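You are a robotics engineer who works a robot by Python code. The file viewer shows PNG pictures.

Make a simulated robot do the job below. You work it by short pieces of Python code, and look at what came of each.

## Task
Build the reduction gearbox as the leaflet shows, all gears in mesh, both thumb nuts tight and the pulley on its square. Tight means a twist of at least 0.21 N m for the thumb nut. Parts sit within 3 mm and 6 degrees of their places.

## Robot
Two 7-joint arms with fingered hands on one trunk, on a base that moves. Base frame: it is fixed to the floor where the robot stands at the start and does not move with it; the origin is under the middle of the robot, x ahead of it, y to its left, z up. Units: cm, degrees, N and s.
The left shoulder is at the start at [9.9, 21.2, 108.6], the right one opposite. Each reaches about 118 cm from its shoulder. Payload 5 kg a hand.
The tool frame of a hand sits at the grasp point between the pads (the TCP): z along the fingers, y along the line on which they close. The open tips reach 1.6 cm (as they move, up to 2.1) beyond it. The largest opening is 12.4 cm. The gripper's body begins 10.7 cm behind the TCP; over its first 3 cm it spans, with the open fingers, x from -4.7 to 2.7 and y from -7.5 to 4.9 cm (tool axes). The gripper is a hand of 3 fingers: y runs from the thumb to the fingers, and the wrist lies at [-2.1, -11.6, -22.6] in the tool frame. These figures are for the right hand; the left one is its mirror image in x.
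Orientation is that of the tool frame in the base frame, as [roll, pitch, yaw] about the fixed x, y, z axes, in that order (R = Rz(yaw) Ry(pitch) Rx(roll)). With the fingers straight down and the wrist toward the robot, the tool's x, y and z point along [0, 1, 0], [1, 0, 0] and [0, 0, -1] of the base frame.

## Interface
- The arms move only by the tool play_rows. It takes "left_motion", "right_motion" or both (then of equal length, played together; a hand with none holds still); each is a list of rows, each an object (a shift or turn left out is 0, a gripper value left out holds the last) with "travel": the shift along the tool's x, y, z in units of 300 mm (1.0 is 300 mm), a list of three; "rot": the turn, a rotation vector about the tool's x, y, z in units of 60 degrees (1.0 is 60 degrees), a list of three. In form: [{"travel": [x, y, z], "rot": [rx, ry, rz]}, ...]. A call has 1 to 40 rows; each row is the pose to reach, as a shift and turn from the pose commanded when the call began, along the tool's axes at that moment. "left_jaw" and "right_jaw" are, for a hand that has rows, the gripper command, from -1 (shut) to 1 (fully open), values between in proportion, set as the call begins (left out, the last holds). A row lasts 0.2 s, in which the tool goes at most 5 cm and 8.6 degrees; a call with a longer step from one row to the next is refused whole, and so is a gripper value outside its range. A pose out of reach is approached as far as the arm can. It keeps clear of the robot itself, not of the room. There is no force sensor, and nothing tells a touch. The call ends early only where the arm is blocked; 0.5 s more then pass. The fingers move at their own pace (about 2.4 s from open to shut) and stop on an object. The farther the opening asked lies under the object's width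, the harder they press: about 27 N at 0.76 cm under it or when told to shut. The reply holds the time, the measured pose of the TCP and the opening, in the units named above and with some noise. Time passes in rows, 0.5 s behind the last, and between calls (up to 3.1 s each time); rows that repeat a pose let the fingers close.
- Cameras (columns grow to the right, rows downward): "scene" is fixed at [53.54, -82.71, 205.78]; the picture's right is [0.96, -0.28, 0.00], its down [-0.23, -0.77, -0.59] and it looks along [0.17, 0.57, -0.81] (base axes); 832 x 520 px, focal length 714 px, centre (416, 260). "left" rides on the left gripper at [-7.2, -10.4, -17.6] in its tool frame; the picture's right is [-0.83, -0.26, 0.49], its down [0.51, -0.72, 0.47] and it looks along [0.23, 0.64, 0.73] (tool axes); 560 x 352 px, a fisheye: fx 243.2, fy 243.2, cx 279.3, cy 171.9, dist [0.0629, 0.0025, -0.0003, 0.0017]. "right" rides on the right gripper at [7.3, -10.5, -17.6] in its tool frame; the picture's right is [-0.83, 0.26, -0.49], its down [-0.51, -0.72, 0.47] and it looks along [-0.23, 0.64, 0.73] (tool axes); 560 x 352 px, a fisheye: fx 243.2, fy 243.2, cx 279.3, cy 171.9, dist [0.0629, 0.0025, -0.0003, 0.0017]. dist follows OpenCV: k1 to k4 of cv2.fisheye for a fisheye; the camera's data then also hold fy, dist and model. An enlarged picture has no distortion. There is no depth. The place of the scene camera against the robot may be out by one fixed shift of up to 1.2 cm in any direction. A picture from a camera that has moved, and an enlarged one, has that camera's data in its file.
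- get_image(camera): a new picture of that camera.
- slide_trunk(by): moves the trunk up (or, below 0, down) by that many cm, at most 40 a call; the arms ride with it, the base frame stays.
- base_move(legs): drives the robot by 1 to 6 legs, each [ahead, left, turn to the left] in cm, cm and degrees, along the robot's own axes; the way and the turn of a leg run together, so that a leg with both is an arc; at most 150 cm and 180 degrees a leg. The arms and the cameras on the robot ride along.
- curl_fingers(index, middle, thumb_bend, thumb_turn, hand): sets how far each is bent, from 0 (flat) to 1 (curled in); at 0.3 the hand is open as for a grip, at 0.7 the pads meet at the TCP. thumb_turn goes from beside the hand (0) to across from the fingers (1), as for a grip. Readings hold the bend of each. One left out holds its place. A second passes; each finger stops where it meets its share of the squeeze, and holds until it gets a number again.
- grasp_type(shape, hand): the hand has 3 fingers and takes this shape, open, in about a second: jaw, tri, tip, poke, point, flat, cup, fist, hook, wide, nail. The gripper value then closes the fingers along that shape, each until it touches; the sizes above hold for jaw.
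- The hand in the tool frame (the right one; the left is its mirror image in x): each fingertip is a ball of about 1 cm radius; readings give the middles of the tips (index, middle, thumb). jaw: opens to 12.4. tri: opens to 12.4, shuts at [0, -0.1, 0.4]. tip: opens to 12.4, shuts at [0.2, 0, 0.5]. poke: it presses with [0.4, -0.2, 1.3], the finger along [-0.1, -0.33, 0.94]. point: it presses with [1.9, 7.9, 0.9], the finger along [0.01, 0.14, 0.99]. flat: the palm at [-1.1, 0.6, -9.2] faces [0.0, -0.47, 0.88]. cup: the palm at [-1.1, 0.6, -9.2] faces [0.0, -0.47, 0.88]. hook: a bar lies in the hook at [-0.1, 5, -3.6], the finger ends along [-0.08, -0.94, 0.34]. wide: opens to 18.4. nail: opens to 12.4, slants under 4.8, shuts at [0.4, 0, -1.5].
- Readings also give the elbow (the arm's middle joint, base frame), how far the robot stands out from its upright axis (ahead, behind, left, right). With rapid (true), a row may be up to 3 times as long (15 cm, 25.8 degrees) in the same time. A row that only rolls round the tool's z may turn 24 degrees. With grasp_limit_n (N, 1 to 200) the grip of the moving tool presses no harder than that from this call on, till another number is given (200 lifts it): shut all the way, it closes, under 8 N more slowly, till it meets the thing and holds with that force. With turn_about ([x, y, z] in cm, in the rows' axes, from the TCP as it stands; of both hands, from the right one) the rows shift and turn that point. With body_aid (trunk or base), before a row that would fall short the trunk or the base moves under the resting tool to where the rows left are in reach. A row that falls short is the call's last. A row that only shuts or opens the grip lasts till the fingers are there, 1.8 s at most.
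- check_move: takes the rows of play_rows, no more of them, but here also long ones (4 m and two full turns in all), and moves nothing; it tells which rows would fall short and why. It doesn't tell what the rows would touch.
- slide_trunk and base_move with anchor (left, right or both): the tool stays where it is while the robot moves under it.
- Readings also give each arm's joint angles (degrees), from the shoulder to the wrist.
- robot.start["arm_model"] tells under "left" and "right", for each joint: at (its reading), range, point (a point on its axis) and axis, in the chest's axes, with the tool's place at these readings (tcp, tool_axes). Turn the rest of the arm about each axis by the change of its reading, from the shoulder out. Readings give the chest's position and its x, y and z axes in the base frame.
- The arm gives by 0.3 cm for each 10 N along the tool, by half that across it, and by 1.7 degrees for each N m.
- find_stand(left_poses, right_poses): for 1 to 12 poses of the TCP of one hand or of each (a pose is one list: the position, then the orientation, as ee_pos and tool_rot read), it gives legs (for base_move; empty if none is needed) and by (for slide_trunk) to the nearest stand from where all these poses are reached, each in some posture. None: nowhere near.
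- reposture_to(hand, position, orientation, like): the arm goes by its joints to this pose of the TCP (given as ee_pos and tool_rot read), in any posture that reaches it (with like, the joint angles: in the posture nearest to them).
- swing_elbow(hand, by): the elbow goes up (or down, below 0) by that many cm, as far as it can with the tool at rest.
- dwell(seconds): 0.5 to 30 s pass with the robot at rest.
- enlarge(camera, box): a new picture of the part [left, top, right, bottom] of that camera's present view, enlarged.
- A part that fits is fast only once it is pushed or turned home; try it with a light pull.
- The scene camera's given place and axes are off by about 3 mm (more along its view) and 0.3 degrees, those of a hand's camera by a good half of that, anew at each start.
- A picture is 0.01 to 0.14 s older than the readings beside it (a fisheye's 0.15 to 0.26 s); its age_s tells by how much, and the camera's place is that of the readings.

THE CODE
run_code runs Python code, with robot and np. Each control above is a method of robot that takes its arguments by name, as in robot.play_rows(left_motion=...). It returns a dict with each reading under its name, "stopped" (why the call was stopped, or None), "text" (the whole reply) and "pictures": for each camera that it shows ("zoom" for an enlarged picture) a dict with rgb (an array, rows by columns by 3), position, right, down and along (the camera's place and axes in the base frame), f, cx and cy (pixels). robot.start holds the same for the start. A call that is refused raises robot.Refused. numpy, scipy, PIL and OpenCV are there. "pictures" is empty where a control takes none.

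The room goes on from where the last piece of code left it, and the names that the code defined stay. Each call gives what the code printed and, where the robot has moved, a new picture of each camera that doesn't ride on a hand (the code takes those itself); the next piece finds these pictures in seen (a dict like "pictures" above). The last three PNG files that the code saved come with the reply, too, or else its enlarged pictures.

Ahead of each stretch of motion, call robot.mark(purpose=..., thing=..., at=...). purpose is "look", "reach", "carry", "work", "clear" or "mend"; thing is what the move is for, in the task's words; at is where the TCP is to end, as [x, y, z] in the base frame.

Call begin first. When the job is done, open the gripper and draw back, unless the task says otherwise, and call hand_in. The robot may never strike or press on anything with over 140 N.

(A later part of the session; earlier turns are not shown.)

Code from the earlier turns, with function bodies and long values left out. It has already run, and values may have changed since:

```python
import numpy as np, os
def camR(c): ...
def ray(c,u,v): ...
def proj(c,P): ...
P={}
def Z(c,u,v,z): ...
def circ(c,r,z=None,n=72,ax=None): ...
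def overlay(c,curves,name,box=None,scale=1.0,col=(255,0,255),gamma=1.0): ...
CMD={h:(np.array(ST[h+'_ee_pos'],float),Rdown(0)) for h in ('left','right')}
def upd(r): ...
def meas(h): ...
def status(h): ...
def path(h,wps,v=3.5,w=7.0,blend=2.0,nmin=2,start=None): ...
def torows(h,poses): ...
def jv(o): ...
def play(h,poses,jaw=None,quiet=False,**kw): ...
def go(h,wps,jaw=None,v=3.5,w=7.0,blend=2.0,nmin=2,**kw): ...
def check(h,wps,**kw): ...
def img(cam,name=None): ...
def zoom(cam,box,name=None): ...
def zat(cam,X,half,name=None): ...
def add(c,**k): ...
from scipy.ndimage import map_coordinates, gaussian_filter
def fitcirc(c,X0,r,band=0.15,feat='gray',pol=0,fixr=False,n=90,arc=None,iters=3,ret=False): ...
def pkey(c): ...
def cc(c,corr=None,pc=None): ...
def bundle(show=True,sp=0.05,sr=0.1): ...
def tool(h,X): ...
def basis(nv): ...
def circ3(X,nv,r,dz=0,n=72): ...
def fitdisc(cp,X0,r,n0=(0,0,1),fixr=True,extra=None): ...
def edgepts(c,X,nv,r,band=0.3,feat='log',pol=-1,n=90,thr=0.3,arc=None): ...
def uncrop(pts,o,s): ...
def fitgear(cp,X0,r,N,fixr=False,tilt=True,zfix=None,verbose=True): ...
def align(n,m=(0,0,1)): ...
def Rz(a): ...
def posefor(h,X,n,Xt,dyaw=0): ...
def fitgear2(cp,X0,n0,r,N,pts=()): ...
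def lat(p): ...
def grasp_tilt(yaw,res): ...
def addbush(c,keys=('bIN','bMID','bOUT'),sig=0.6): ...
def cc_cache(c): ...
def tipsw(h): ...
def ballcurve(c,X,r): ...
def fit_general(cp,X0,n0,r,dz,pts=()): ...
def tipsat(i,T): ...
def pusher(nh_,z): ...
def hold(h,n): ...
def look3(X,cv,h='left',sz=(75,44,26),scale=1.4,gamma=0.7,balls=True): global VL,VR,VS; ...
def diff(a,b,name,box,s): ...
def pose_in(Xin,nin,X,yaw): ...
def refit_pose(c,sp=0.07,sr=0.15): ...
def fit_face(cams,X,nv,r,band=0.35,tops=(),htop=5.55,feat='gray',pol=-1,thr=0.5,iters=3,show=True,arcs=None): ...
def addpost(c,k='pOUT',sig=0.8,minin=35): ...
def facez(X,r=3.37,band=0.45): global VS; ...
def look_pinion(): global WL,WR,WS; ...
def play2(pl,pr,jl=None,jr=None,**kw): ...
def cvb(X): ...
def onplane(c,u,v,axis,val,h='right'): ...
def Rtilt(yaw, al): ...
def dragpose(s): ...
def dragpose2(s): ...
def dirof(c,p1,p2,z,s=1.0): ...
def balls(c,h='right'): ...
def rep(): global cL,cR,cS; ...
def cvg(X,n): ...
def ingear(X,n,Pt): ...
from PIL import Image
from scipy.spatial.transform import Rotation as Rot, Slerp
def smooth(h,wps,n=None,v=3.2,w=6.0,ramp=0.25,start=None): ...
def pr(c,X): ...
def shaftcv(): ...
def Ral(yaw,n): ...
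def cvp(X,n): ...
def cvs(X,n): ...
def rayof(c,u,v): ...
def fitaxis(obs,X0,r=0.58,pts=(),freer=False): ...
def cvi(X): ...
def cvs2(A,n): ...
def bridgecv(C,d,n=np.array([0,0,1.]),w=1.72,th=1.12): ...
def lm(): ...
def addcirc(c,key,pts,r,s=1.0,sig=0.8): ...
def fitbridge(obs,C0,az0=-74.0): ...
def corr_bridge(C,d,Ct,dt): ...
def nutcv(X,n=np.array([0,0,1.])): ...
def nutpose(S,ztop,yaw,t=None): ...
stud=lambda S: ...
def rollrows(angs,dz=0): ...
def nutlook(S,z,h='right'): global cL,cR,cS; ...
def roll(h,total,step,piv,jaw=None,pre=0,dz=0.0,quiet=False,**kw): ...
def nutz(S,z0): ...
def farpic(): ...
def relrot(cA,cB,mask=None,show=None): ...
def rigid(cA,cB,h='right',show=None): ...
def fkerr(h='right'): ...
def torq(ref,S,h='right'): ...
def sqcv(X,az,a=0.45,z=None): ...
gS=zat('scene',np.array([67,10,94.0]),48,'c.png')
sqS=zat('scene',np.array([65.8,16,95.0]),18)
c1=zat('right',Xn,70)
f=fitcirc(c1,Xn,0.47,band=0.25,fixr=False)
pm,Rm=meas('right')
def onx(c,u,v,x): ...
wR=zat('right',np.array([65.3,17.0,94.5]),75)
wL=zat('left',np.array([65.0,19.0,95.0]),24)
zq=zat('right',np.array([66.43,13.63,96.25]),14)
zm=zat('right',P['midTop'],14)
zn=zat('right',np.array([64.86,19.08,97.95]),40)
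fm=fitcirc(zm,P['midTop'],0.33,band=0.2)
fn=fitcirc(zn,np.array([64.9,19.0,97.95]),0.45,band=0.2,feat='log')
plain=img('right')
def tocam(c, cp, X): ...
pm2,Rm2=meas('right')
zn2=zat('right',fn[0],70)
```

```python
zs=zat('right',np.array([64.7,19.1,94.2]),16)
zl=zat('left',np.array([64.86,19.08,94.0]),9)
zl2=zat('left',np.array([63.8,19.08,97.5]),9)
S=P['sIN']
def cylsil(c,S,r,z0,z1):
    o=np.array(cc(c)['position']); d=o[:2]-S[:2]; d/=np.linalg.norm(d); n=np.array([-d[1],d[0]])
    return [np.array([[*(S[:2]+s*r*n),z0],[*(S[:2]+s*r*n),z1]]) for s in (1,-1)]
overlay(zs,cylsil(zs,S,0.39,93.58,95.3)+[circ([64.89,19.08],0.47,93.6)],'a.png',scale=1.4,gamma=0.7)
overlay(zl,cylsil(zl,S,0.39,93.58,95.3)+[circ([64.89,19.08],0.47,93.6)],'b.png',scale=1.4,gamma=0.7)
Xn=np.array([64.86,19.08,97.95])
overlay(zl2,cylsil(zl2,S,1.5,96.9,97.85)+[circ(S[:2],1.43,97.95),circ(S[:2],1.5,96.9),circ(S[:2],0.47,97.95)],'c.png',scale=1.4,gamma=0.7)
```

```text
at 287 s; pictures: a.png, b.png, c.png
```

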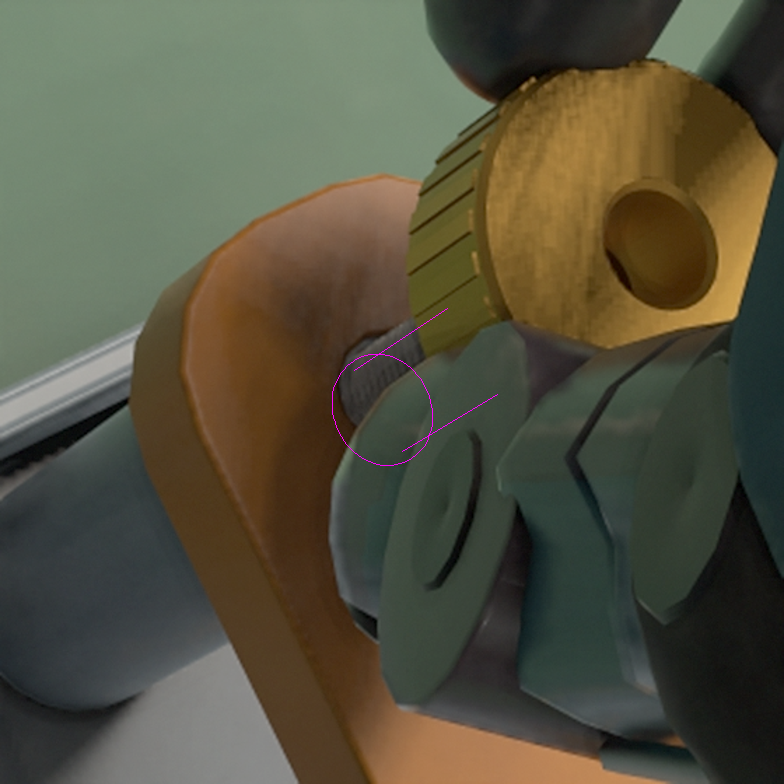

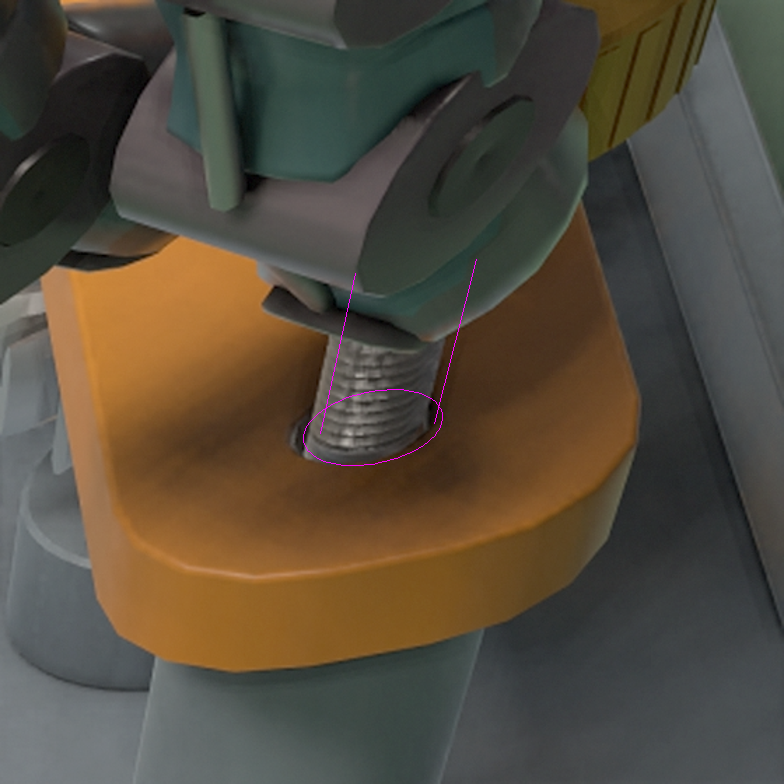

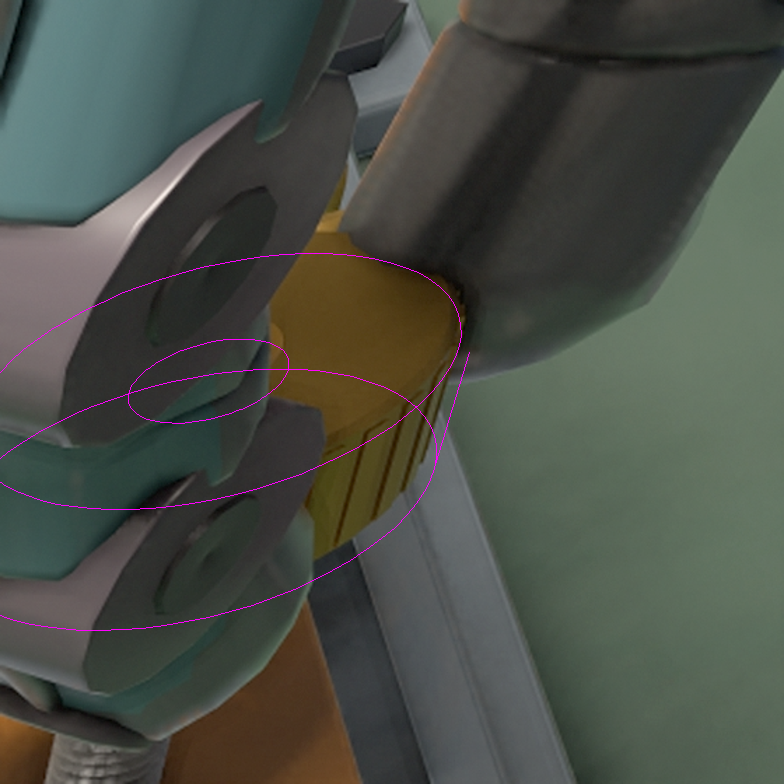

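```python
H0=np.array([64.89,19.08,93.6])
def shifted(c,X,duv):
    uv=np.array(proj(cc(c),X)).ravel()[:2]; o,d1=ray(cc(c),*uv); o,d2=ray(cc(c),*(uv+np.array(duv)))
    return Rot.align_vectors([d1],[d2])[0]
QR=shifted(zs,H0,np.array([7,-19])/1.4); QL=shifted(zl,H0,np.array([-10,-1])/1.4)
print('R shift on plane',Z(zs,*(np.array(proj(cc(zs),H0)).ravel()[:2]+np.array([7,-19])/1.4),93.6)-H0)
oR,dR=ray(cc(zs),660/1.4,244/1.4); dR=QR.apply(dR)
uvL=np.array(proj(cc(zl2),Xn)).ravel()[:2]+np.array([-5,-20])/1.4
oL,dL=ray(cc(zl2),*uvL); dL=QL.apply(dL)
for z in (97.85,97.95,98.05): print(z,(oR+dR*(z-oR[2])/dR[2]-S)[:2],(oL+dL*(z-oL[2])/dL[2]-S)[:2])
print(fkerr())
```

```text
R shift on plane [0.11 0.15 0.  ]
97.85 [ 0.15 -0.11] [ 0.01 -0.36]
97.95 [ 0.08 -0.14] [ 0.   -0.23]
98.05 [ 0.01 -0.16] [ 0.   -0.09]
(array([ 0.04, -0.17, -0.05]), array([-0.07, -0.13, -0.04]))
at 287 s; pictures: none, as the robot has not moved
```

```python
p,R=CMD['right']
p1=p+np.array([0,0.11,-0.3]); p2=p+np.array([0,0.11,-1.05])
robot.mark(purpose='carry',thing='thumb nut',at=[float(x) for x in p2+[0,0,-0.85]])
r=play('right',[(p1,R),(p1+[0,0,-0.2],R),(p1+[0,0,-0.45],R),(p1+[0,0,-0.65],R),(p2,R)])
print(fkerr())
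Xn=np.array([64.86,19.08,96.92])
zl2=zat('left',np.array([64.5,19.08,95.8]),16); zs=zat('right',Xn+[0,0,-1],28)
cv=cylsil(zl2,S,1.5,Xn[2]-1.05,Xn[2]-0.1)+[circ(S[:2],1.43,Xn[2]),circ(S[:2],1.5,Xn[2]-1.05),circ(S[:2],0.47,Xn[2]),circ([64.89,19.08],0.47,93.6)]
overlay(zl2,cv,'a.png',scale=1.4,gamma=0.7); overlay(zs,cv[2:],'b.png',scale=1.4,gamma=0.7)
```

```text
right t 288.1 pos [64.5  19.26 96.99] yaw 55.0 err [ 0.02 -0.17 -0.03] rot err [ 0.02 -0.14  0.  ] open 2.2 stopped None
   q [142.3, 21.4, -94.5, 109.7, -98.3, 56.0, -139.9] tips [[0.8, 1.81, 0.47], [-1.52, 2.09, 0.38], [0.07, -2.05, 0.3]]
(array([ 0.12, -0.19, -0.11]), array([ 0.03, -0.05, -0.02]))
at 288 s; pictures: scene, a.png, b.png
```

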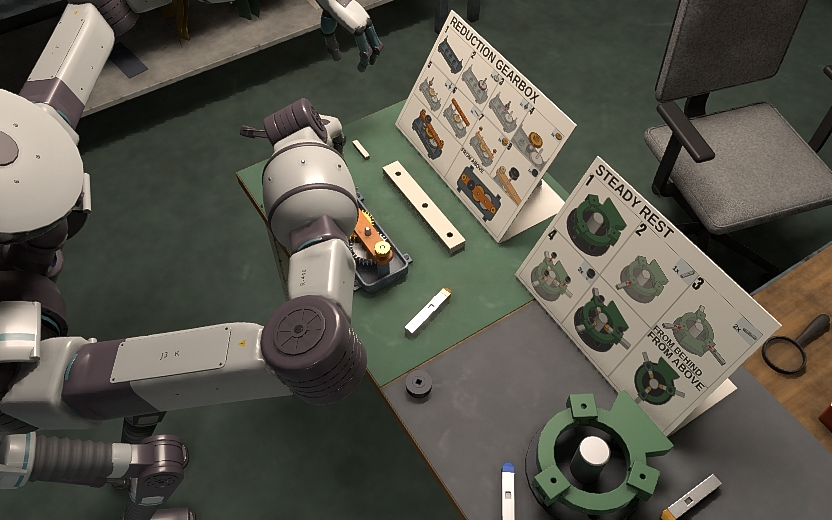

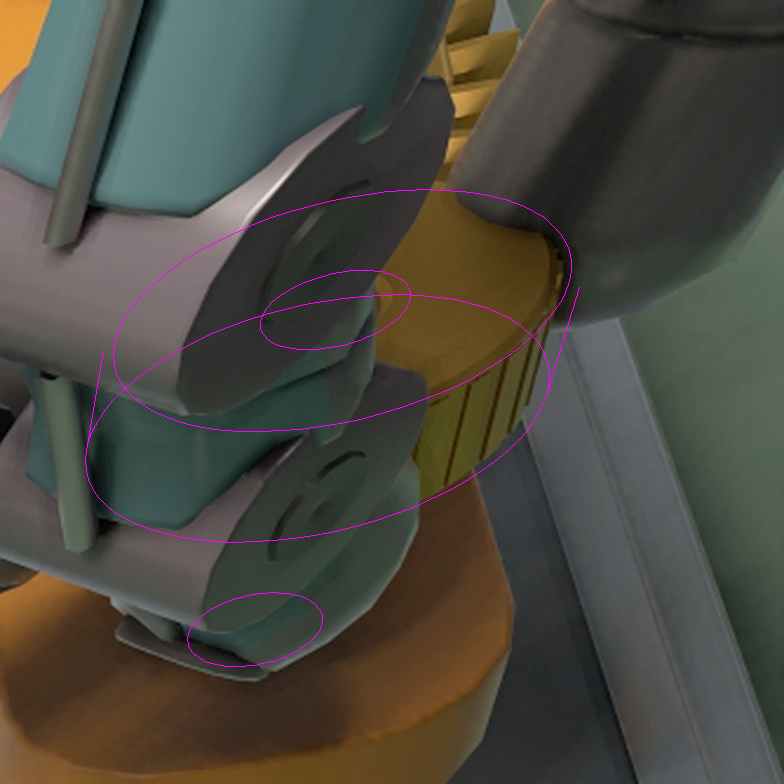

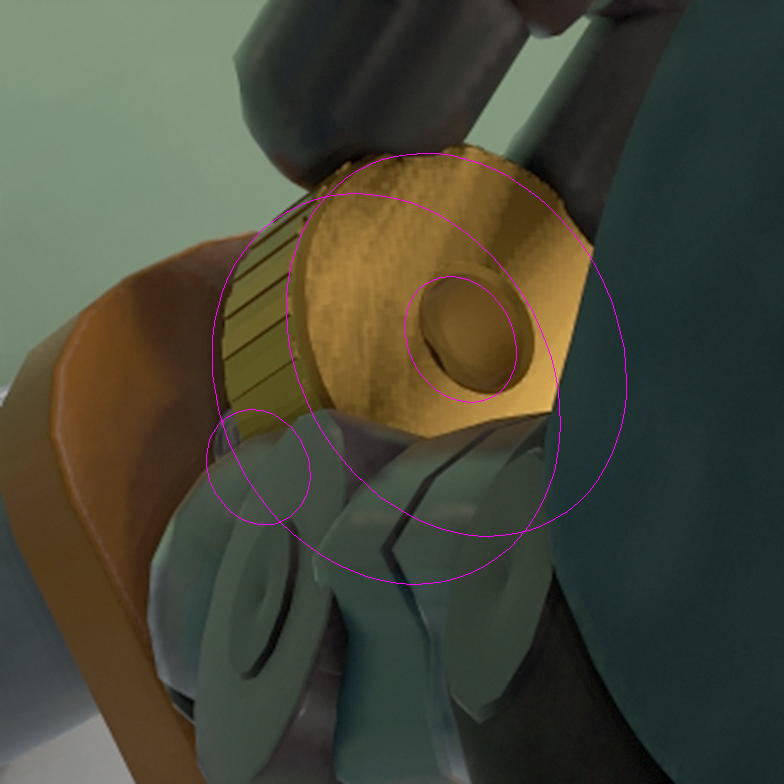

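```python
p,R=CMD['right']
r=play('right',[(p+[0,0,-d],R) for d in (0.25,0.5,0.72,0.9)])
print(fkerr(),CMD['right'][0])
piv=np.array([-0.42,0.14,0.0])
angs=np.linspace(0,300,16)[1:]
rows=[]
for a in angs:
    Ra=Rot.from_rotvec([0,0,np.radians(a)]).as_matrix(); t=piv-Ra@piv
    rows.append({'travel':[float(x)/30 for x in t],'rot':[0,0,float(a)/60]})
print(robot.check_move(right_motion=rows)['text'])
Xn=np.array([64.86,19.08,96.1])
zl2=zat('left',np.array([64.5,19.08,95.3]),16); zs=zat('right',Xn+[0,0,-1],28)
cv=cylsil(zl2,S,1.5,Xn[2]-1.05,Xn[2]-0.1)+[circ(S[:2],1.43,Xn[2]),circ(S[:2],1.5,Xn[2]-1.05),circ(S[:2],0.47,Xn[2]),circ([64.89,19.08],0.47,93.6)]
overlay(zl2,cv,'a.png',scale=1.4,gamma=0.7); overlay(zs,cv[2:],'b.png',scale=1.4,gamma=0.7)
```

```text
right t 289.2 pos [64.54 19.33 96.31] yaw 55.0 err [ 0.06 -0.1   0.19] rot err [ 0.02 -0.14  0.  ] open 2.19 stopped None
   q [142.2, 21.4, -95.5, 109.9, -98.9, 55.1, -139.4] tips [[0.89, 1.84, 0.47], [-1.52, 2.09, 0.38], [0.07, -2.05, 0.3]]
(array([ 0.15, -0.13, -0.18]), array([ 0.17, -0.12,  0.23])) [64.48 19.43 96.12]
every row is in reach
right fingertips at the last pose, as now bent (base frame): [[63.1, 20.1, 95.6], [65.1, 21.4, 95.7], [65.5, 17.0, 95.8]]
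at 289 s; pictures: scene, a.png, b.png
```

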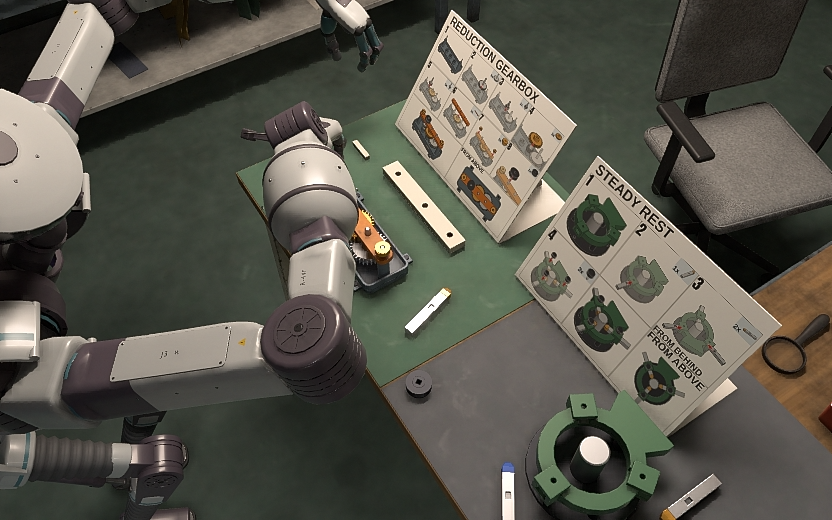

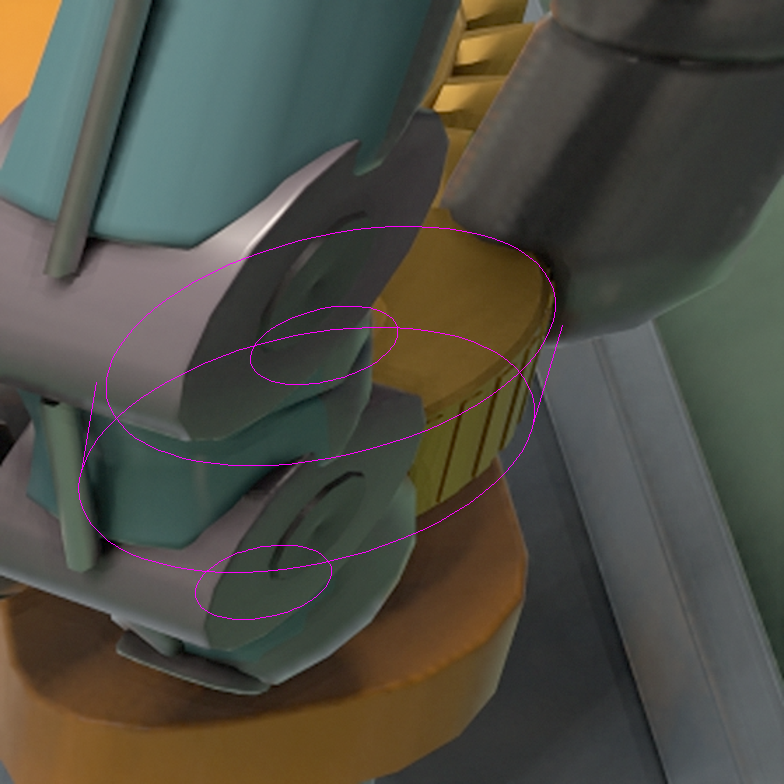

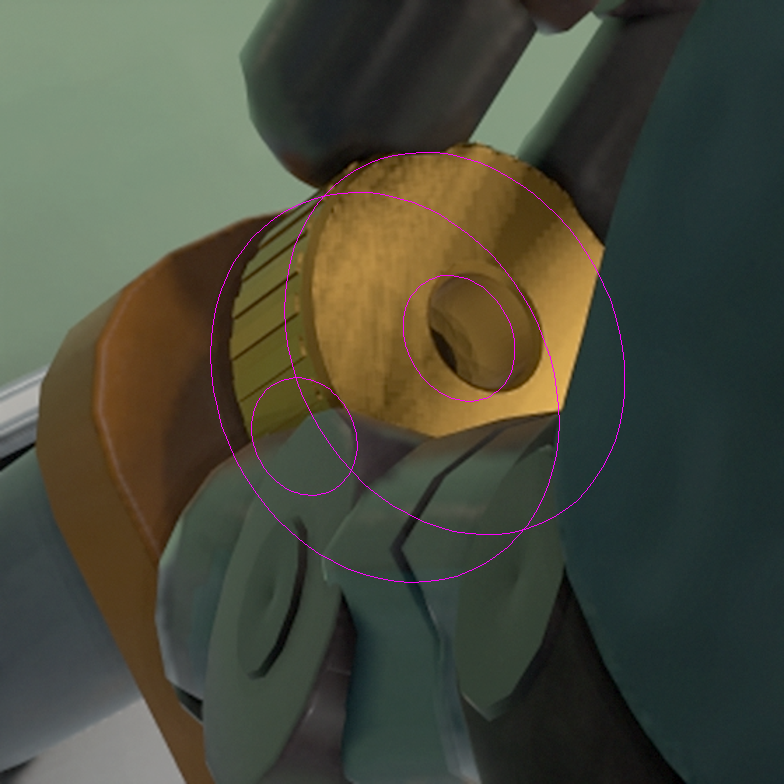

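```python
robot.mark(purpose='work',thing='thumb nut',at=[float(x) for x in CMD['right'][0]])
r=roll('right',300,16,piv)
print(fkerr())
def look2(zt):
    global zl2,zs
    Xn=np.array([64.86,19.08,zt])
    zl2=zat('left',np.array([64.86,19.08,95.0]),20); zs=zat('right',Xn+[0,0,-1],36)
    cv=[circ(S[:2],1.43,Xn[2]),circ(S[:2],1.5,Xn[2]-1.05),circ(S[:2],0.47,Xn[2]),circ([64.89,19.08],0.47,93.6),sqcv([66.43,13.63,96.25],32.7,0.25)]
    overlay(zl2,cv,'a.png',scale=1.4,gamma=0.7); overlay(zs,cv,'b.png',scale=1.4,gamma=0.7)
look2(96.05)
```

```text
right t 293.5 pos [64.44 18.91 96.03] yaw 114.8 err [-0.14 -0.09 -0.09] rot err [-0.22  0.23 -0.2 ] open 2.18 stopped None
   q [146.5, 15.9, -105.2, 91.4, -40.3, 56.3, 125.1] tips [[0.92, 1.77, 0.37], [-1.49, 2.08, 0.44], [0.01, -2.15, 0.36]]
(array([-0.27,  0.16, -0.22]), array([-0.01, -0.14,  0.04]))
at 294 s; pictures: scene, a.png, b.png
```

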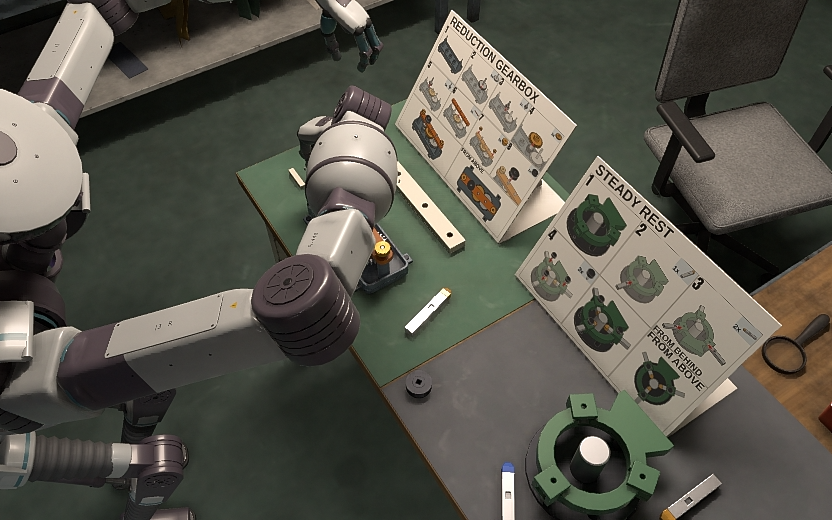

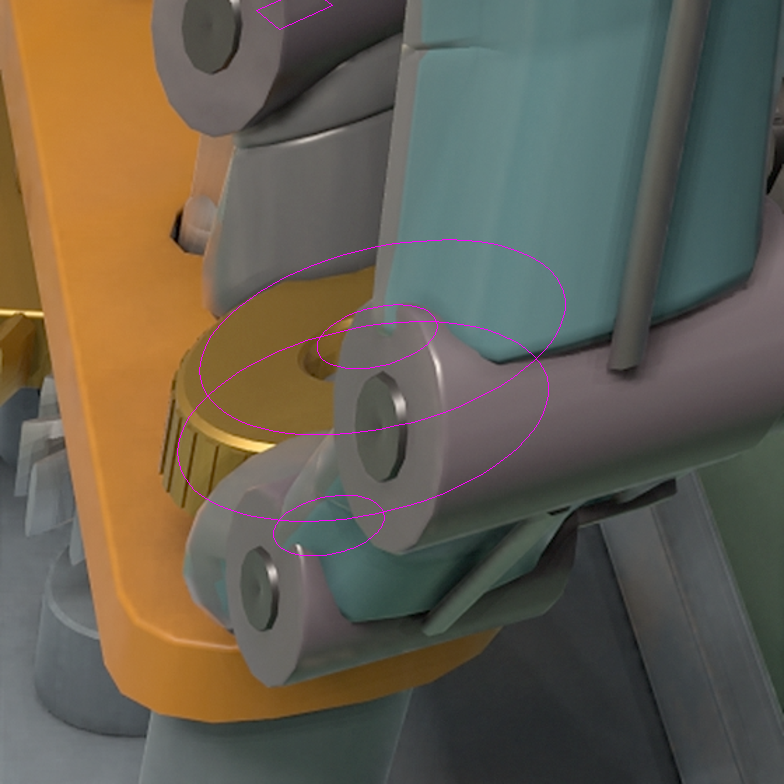

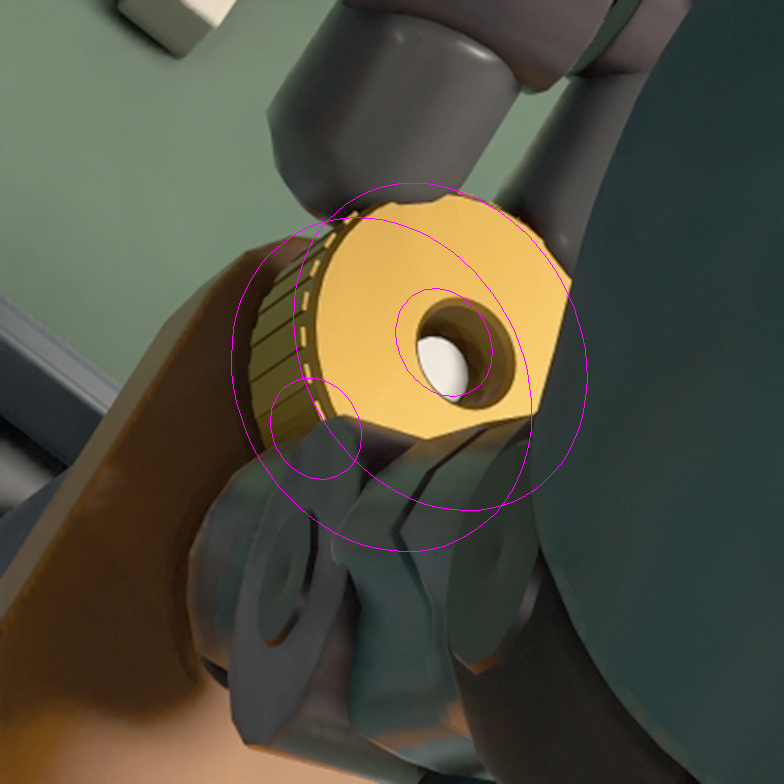

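```python
def back(total=300,lift=1.25,dz=-0.1,op=3.7,h='right'):
    A=[0,2,9,17]; L=[0,0.25,0.8,lift]
    n=int(np.ceil((total-17-20)/22.5)); A+=list(np.linspace(17,total-20,n+1)[1:]); L+=[lift]*n
    A+=[total-12,total-5,total]; L+=[0.75*lift+0.25*dz,0.3*lift+0.7*dz,dz]
    rows=[{'travel':[0,0,-l/30.0],'rot':[0,0,-a/60.0]} for a,l in zip(A,L)]
    r=robot.play_rows(right_motion=rows,right_jaw=jv(op),turn_about=[float(x) for x in piv]); upd(r)
    p,R=CMD[h]; Rn=R@Rot.from_rotvec([0,0,np.radians(-total)]).as_matrix()
    CMD[h]=(p+R@piv-Rn@piv+np.array([0,0,dz]),Rn)
    if r['stopped']: print('STOPPED',r['text'])
    status(h); return r
r=back(dz=-0.05)
look2(96.0)
```

```text
right t 299.1 pos [64.54 19.3  95.97] yaw 55.2 err [ 0.06 -0.13 -0.1 ] rot err [-0.06 -0.08  0.2 ] open 3.7 stopped None
   q [139.8, 21.5, -93.2, 109.9, -100.0, 57.2, -140.2] tips [[0.92, 2.83, 0.54], [-1.45, 2.76, 0.46], [0.06, -3.02, 0.39]]
at 299 s; pictures: scene, a.png, b.png
```

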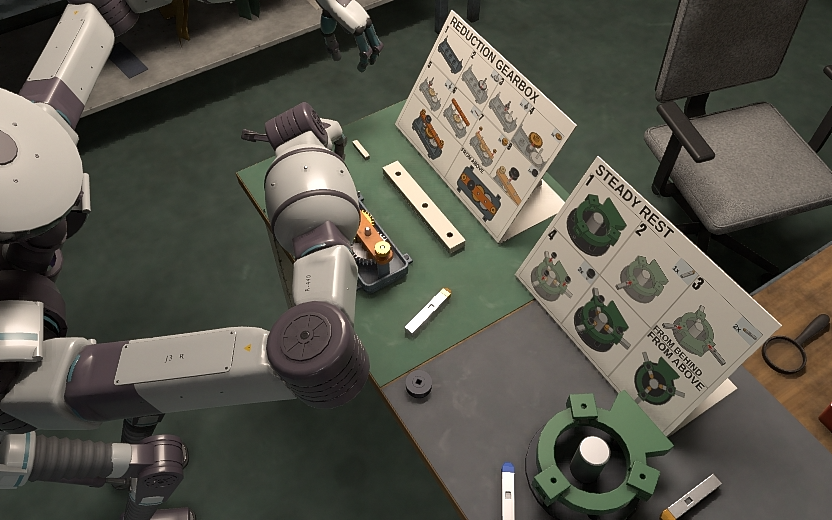

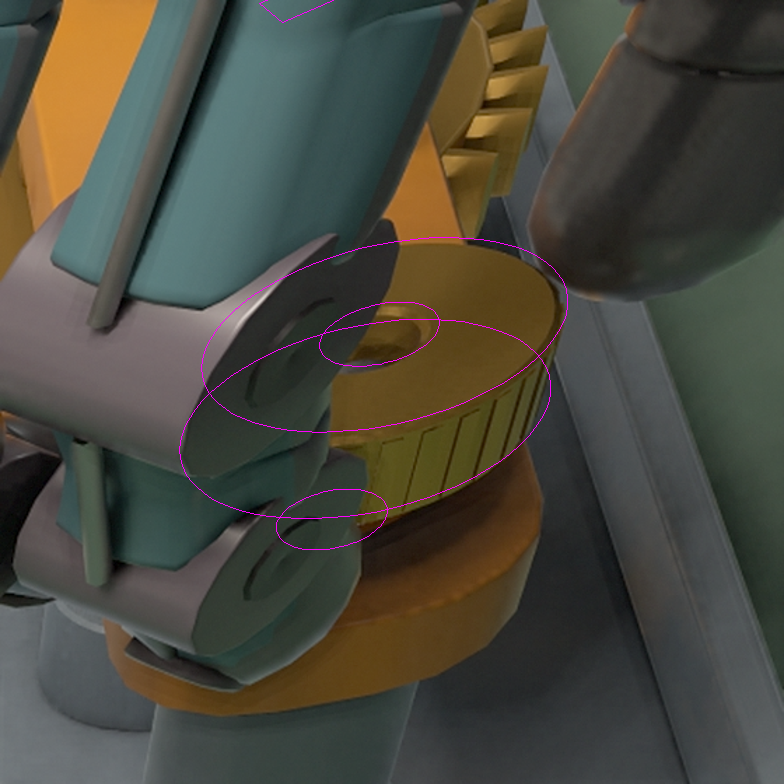

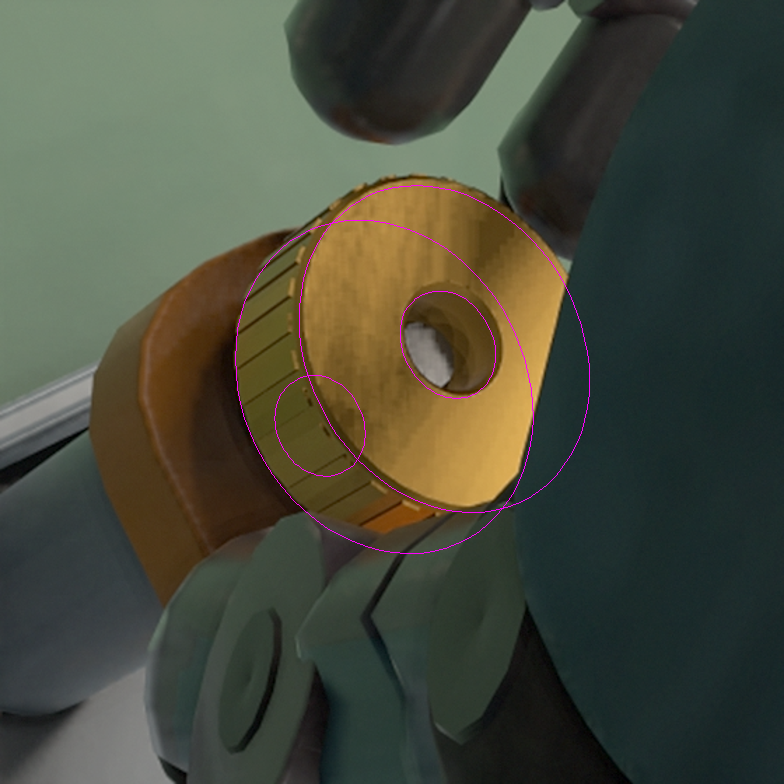

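```python
for k in range(2):
    r=roll('right',300,16,piv,jaw=jv(1.85),pre=1,grasp_limit_n=18)
    print('  fk',fkerr())
    if r['stopped']: break
    r=back(dz=-0.09)
    if r['stopped']: break
look2(95.8)
zq=zat('right',np.array([66.43,13.63,96.25]),14); overlay(zq,[sqcv([66.43,13.63,96.07],32.7,0.4),sqcv([66.43,13.63,96.25],32.7,0.25)],'c.png',gamma=0.8)
```

```text
right t 304.6 pos [64.64 18.87 96.1 ] yaw 114.8 err [ 0.06 -0.13  0.03] rot err [-0.31  0.19 -0.2 ] open 2.15 stopped None
   q [145.9, 16.1, -105.1, 91.4, -40.6, 56.3, 124.9] tips [[0.87, 1.84, 0.53], [-1.58, 2.15, 0.52], [-0.03, -2.17, 0.37]]
  fk (array([-0.18,  0.18, -0.17]), array([ 0.  , -0.12, -0.01]))
right t 310.0 pos [64.65 19.37 95.88] yaw 55.1 err [ 0.17 -0.06 -0.1 ] rot err [-0.28 -0.05  0.1 ] open 3.66 stopped None
   q [139.9, 21.3, -93.3, 109.7, -99.8, 57.3, -140.3] tips [[0.93, 2.85, 0.53], [-1.56, 2.82, 0.43], [-0.03, -2.93, 0.39]]
right t 315.5 pos [64.63 18.92 95.98] yaw 115.1 err [ 0.05 -0.08  0.  ] rot err [-0.  -0.   0.1] open 2.24 stopped None
   q [144.8, 16.2, -104.3, 91.5, -41.8, 56.5, 125.2] tips [[0.86, 1.96, 0.44], [-1.66, 2.05, 0.44], [0.06, -2.15, 0.37]]
  fk (array([-0.05,  0.1 ,  0.13]), array([ 0.11, -0.13, -0.08]))
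right t 320.8 pos [64.57 19.26 95.94] yaw 55.0 err [ 0.09 -0.17  0.05] rot err [ 0.02 -0.14  0.  ] open 3.88 stopped None
   q [139.5, 21.6, -93.9, 110.0, -100.6, 56.5, -139.7] tips [[0.9, 2.86, 0.55], [-1.54, 2.78, 0.55], [-0.04, -2.98, 0.33]]
at 321 s; pictures: scene, a.png, b.png, c.png
```

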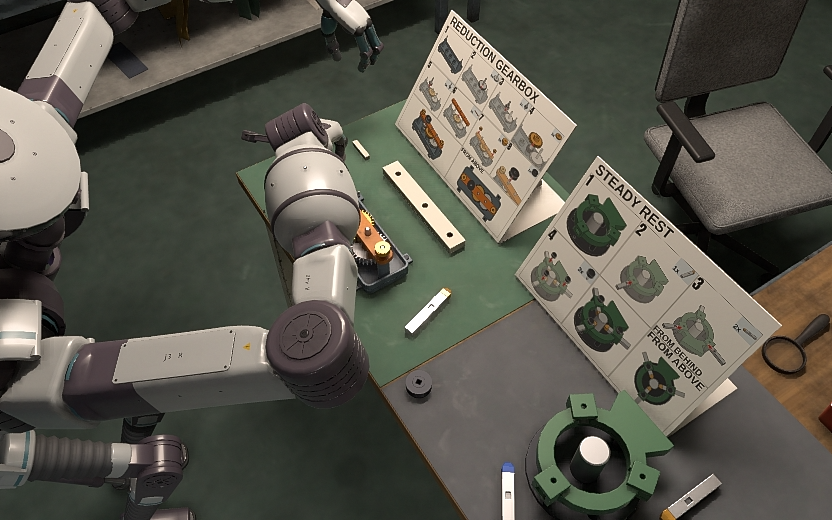

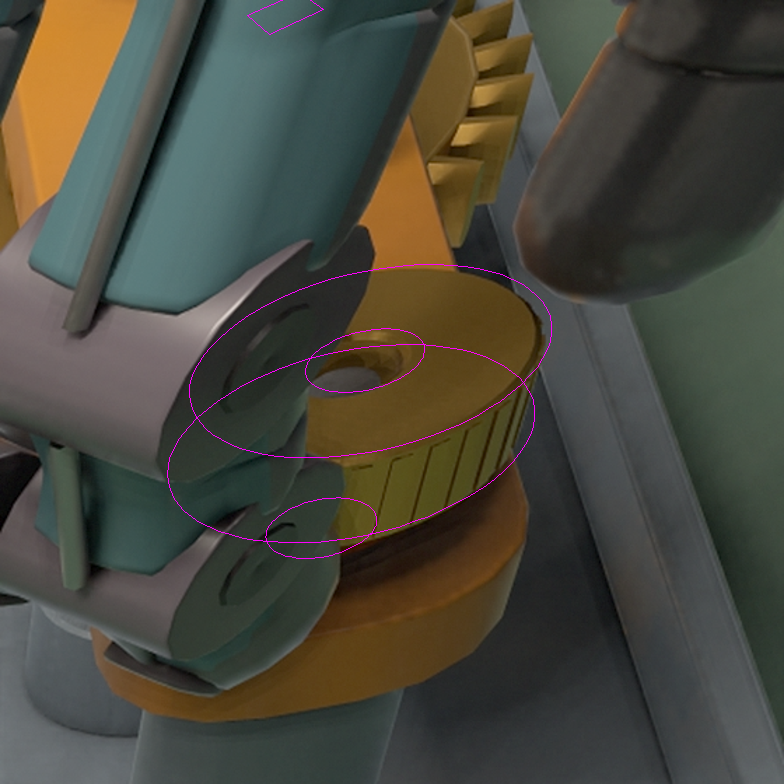

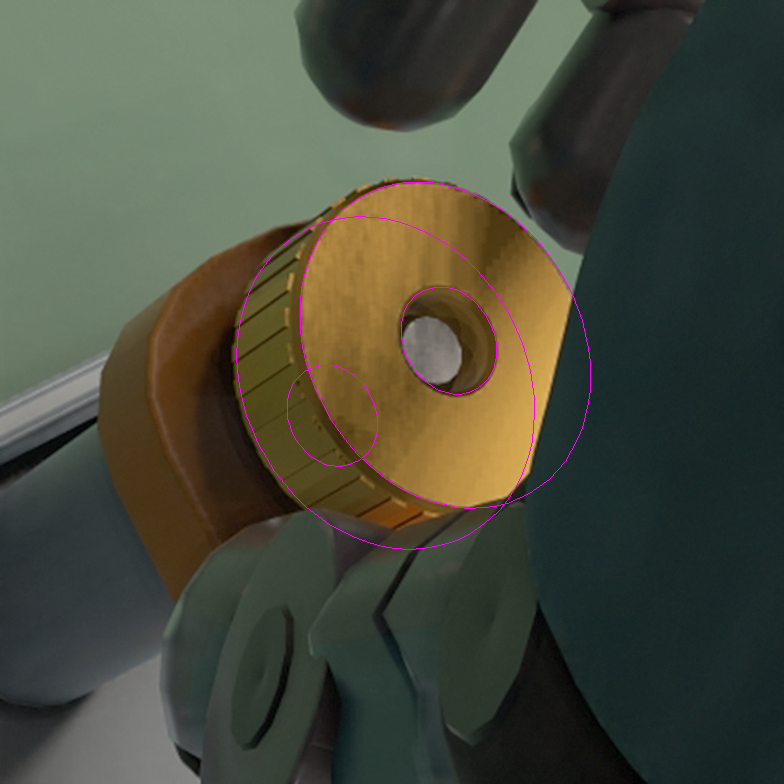

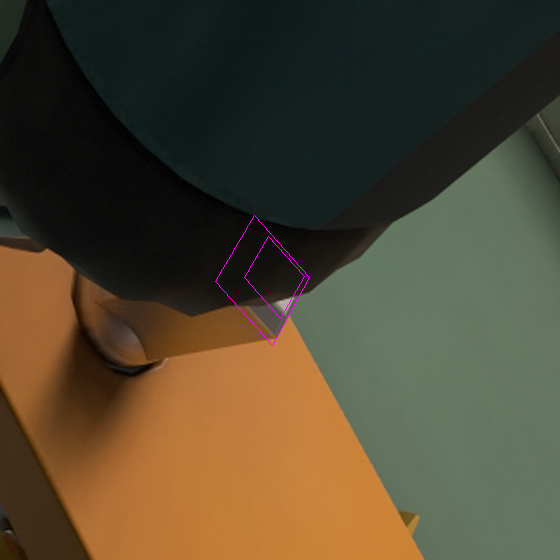

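```python
r=roll('right',300,16,piv,jaw=jv(1.85),pre=1,grasp_limit_n=18)
print('  fk',fkerr())
if not r['stopped']: r=back(dz=-0.12)
look2(95.7)
print(CMD['right'][0])
```

```text
right t 326.2 pos [64.68 18.98 95.89] yaw 115.1 err [ 0.1  -0.02  0.  ] rot err [ 0.27 -0.1   0.1 ] open 2.23 stopped None
   q [146.9, 15.7, -106.6, 91.5, -39.0, 55.2, 123.3] tips [[0.85, 1.87, 0.46], [-1.58, 1.99, 0.51], [-0.03, -2.19, 0.32]]
  fk (array([ 0.1 , -0.14,  0.25]), array([ 0.05,  0.01, -0.01]))
right t 331.6 pos [64.68 19.33 95.8 ] yaw 54.8 err [ 0.2  -0.1   0.03] rot err [-0.09 -0.3  -0.2 ] open 3.69 stopped None
   q [139.5, 21.4, -94.0, 109.9, -101.0, 56.7, -139.5] tips [[0.83, 2.78, 0.52], [-1.62, 2.78, 0.52], [-0.04, -2.92, 0.27]]
[64.48 19.43 95.77]
at 332 s; pictures: scene, a.png, b.png
```

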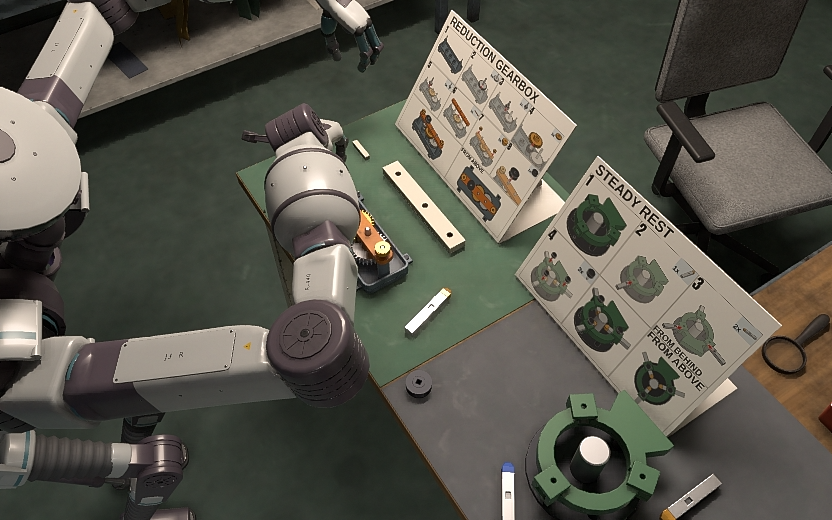

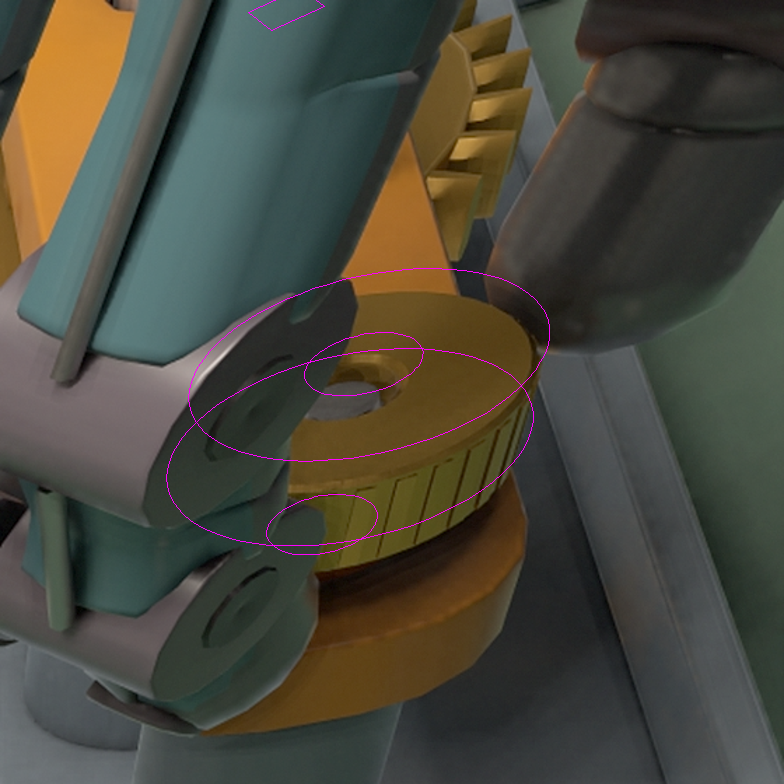

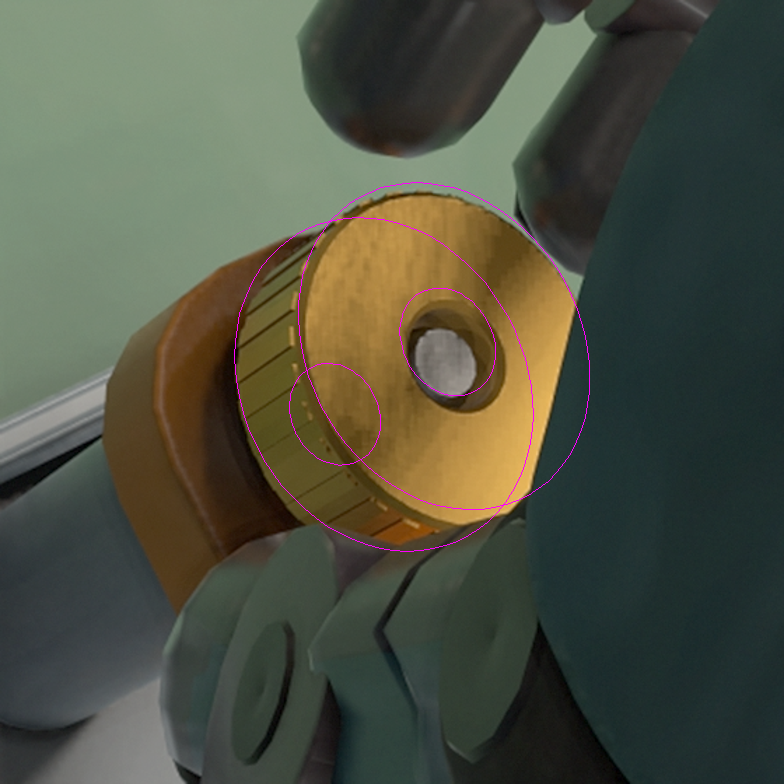

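```python
r=roll('right',220,16,piv,jaw=jv(1.85),pre=1,dz=-0.05,grasp_limit_n=18)
ref=fkerr(); print('  fk',ref)
look2(95.6)
k0=zat('right',np.array([64.86,19.08,95.3]),26,'c.png'); w0=img('right')
```

```text
right t 336.1 pos [65.16 18.69 95.77] yaw -165.4 err [ 0.01 -0.25  0.05] rot err [-0.58 -0.15 -0.4 ] open 2.12 stopped None
   q [139.2, -2.2, -99.2, 67.6, -43.5, 108.2, 57.9] tips [[0.91, 1.79, 0.55], [-1.61, 1.99, 0.45], [0.12, -2.21, 0.25]]
  fk (array([-0.57, -0.17, -0.49]), array([ 0.01, -0.29,  0.11]))
at 336 s; pictures: scene, a.png, b.png, c.png
```

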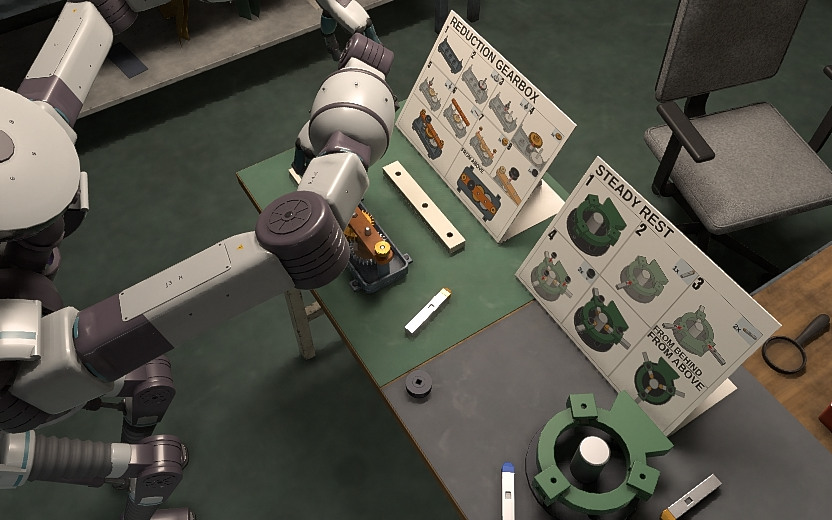

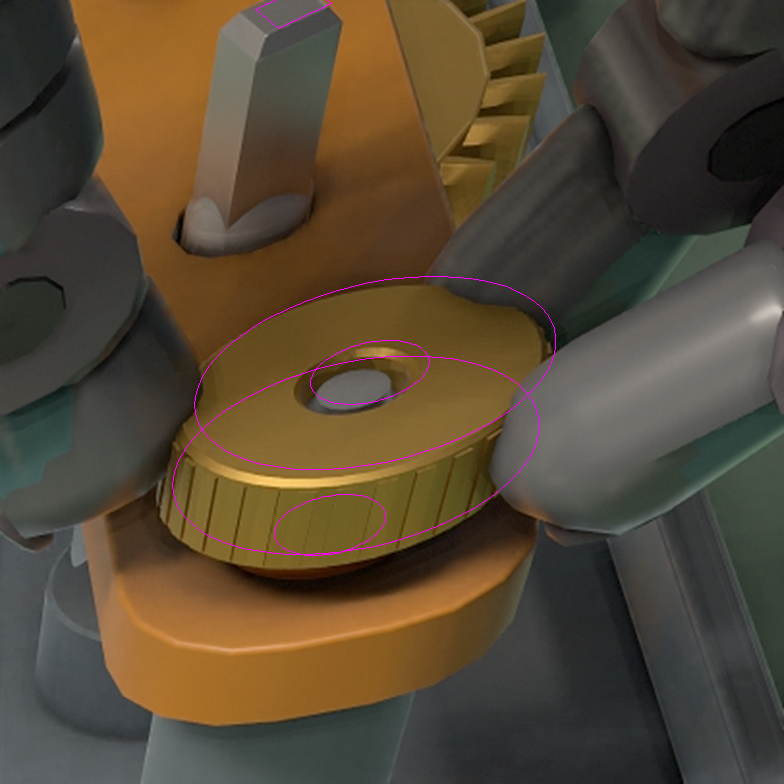

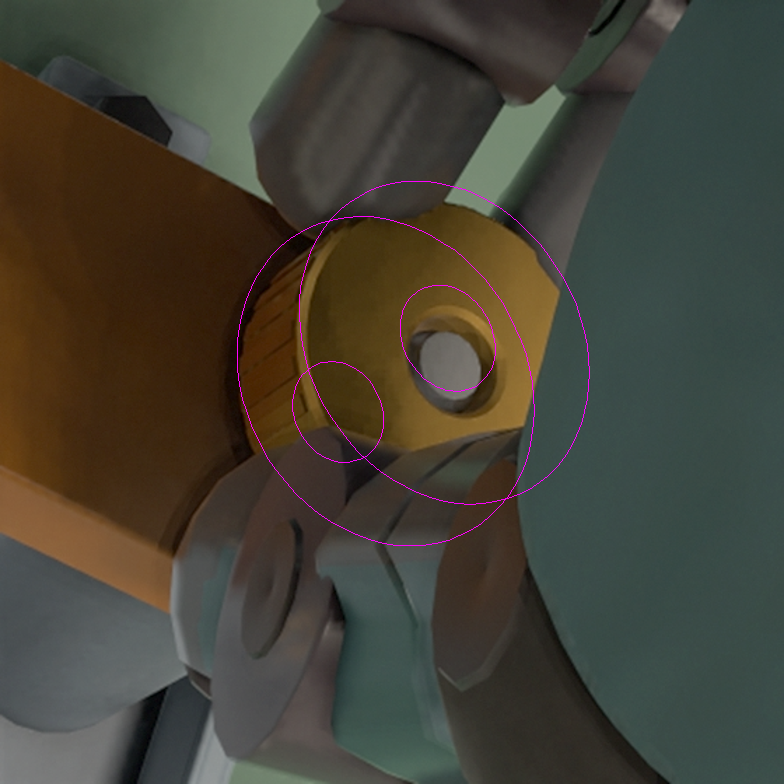

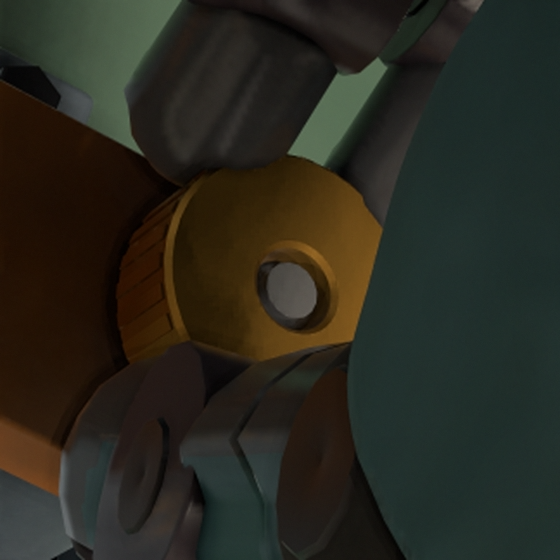

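```python
def twist(total,shift=(0,0,0),jaw=None,pre=0,step=7,**kw):
    p,R=CMD['right']; sh=np.array(shift,float)
    n=max(2,int(np.ceil(abs(total)/step)))
    ps=[(p+sh,R)]*pre
    for a in np.linspace(0,total,n+1)[1:]:
        Rn=R@Rot.from_rotvec([0,0,np.radians(a)]).as_matrix(); ps.append((p+sh+R@piv-Rn@piv,Rn))
    r=play('right',ps,jaw=jaw,**kw); print('  fk',fkerr()); return r
def knurl(c,z=95.05,r=1.5,a0=40,a1=140):
    th=np.radians(np.linspace(a0,a1,401)); out=0
    g=np.asarray(c['rgb']).astype(float).mean(2)
    for zz in (z-0.2,z-0.1,z,z+0.1,z+0.2):
        Q=np.stack([S[0]+r*np.cos(th),S[1]+r*np.sin(th),np.full(401,zz)],-1); uv=proj(cc(c),Q)-0.5
        out=out+map_coordinates(g,[uv[:,1],uv[:,0]],order=1)
    return np.degrees(th),out/5
kL0=zat('left',np.array([64.86,19.08,95.0]),12)
r=twist(25,shift=(0,-0.17,-0.05),jaw=jv(1.4),pre=2,grasp_limit_n=200)
kL1=zat('left',np.array([64.86,19.08,95.0]),12)
k1=zat('right',np.array([64.86,19.08,95.3]),26)
def side(cs,name,gamma=0.7):
    ims=[np.asarray(overlay(c,[],None,gamma=gamma)) for c in cs]; Image.fromarray(np.concatenate(ims,1)).save(name)
side([kL0,kL1],'a.png'); side([k0,k1],'b.png',0.55)
```

```text
right t 337.9 pos [64.89 18.56 95.69] yaw 169.7 err [-0.08 -0.14  0.02] rot err [-0.32  0.46 -0.3 ] open 2.01 stopped None
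   q [139.1, 3.6, -99.1, 72.2, -38.4, 95.0, 78.0] tips [[0.94, 1.56, 0.44], [-1.52, 1.93, 0.55], [0.08, -1.99, 0.34]]
  fk (array([-0.26,  0.34, -0.36]), array([-0.04, -0.22,  0.21]))
at 338 s; pictures: scene, a.png, b.png
```

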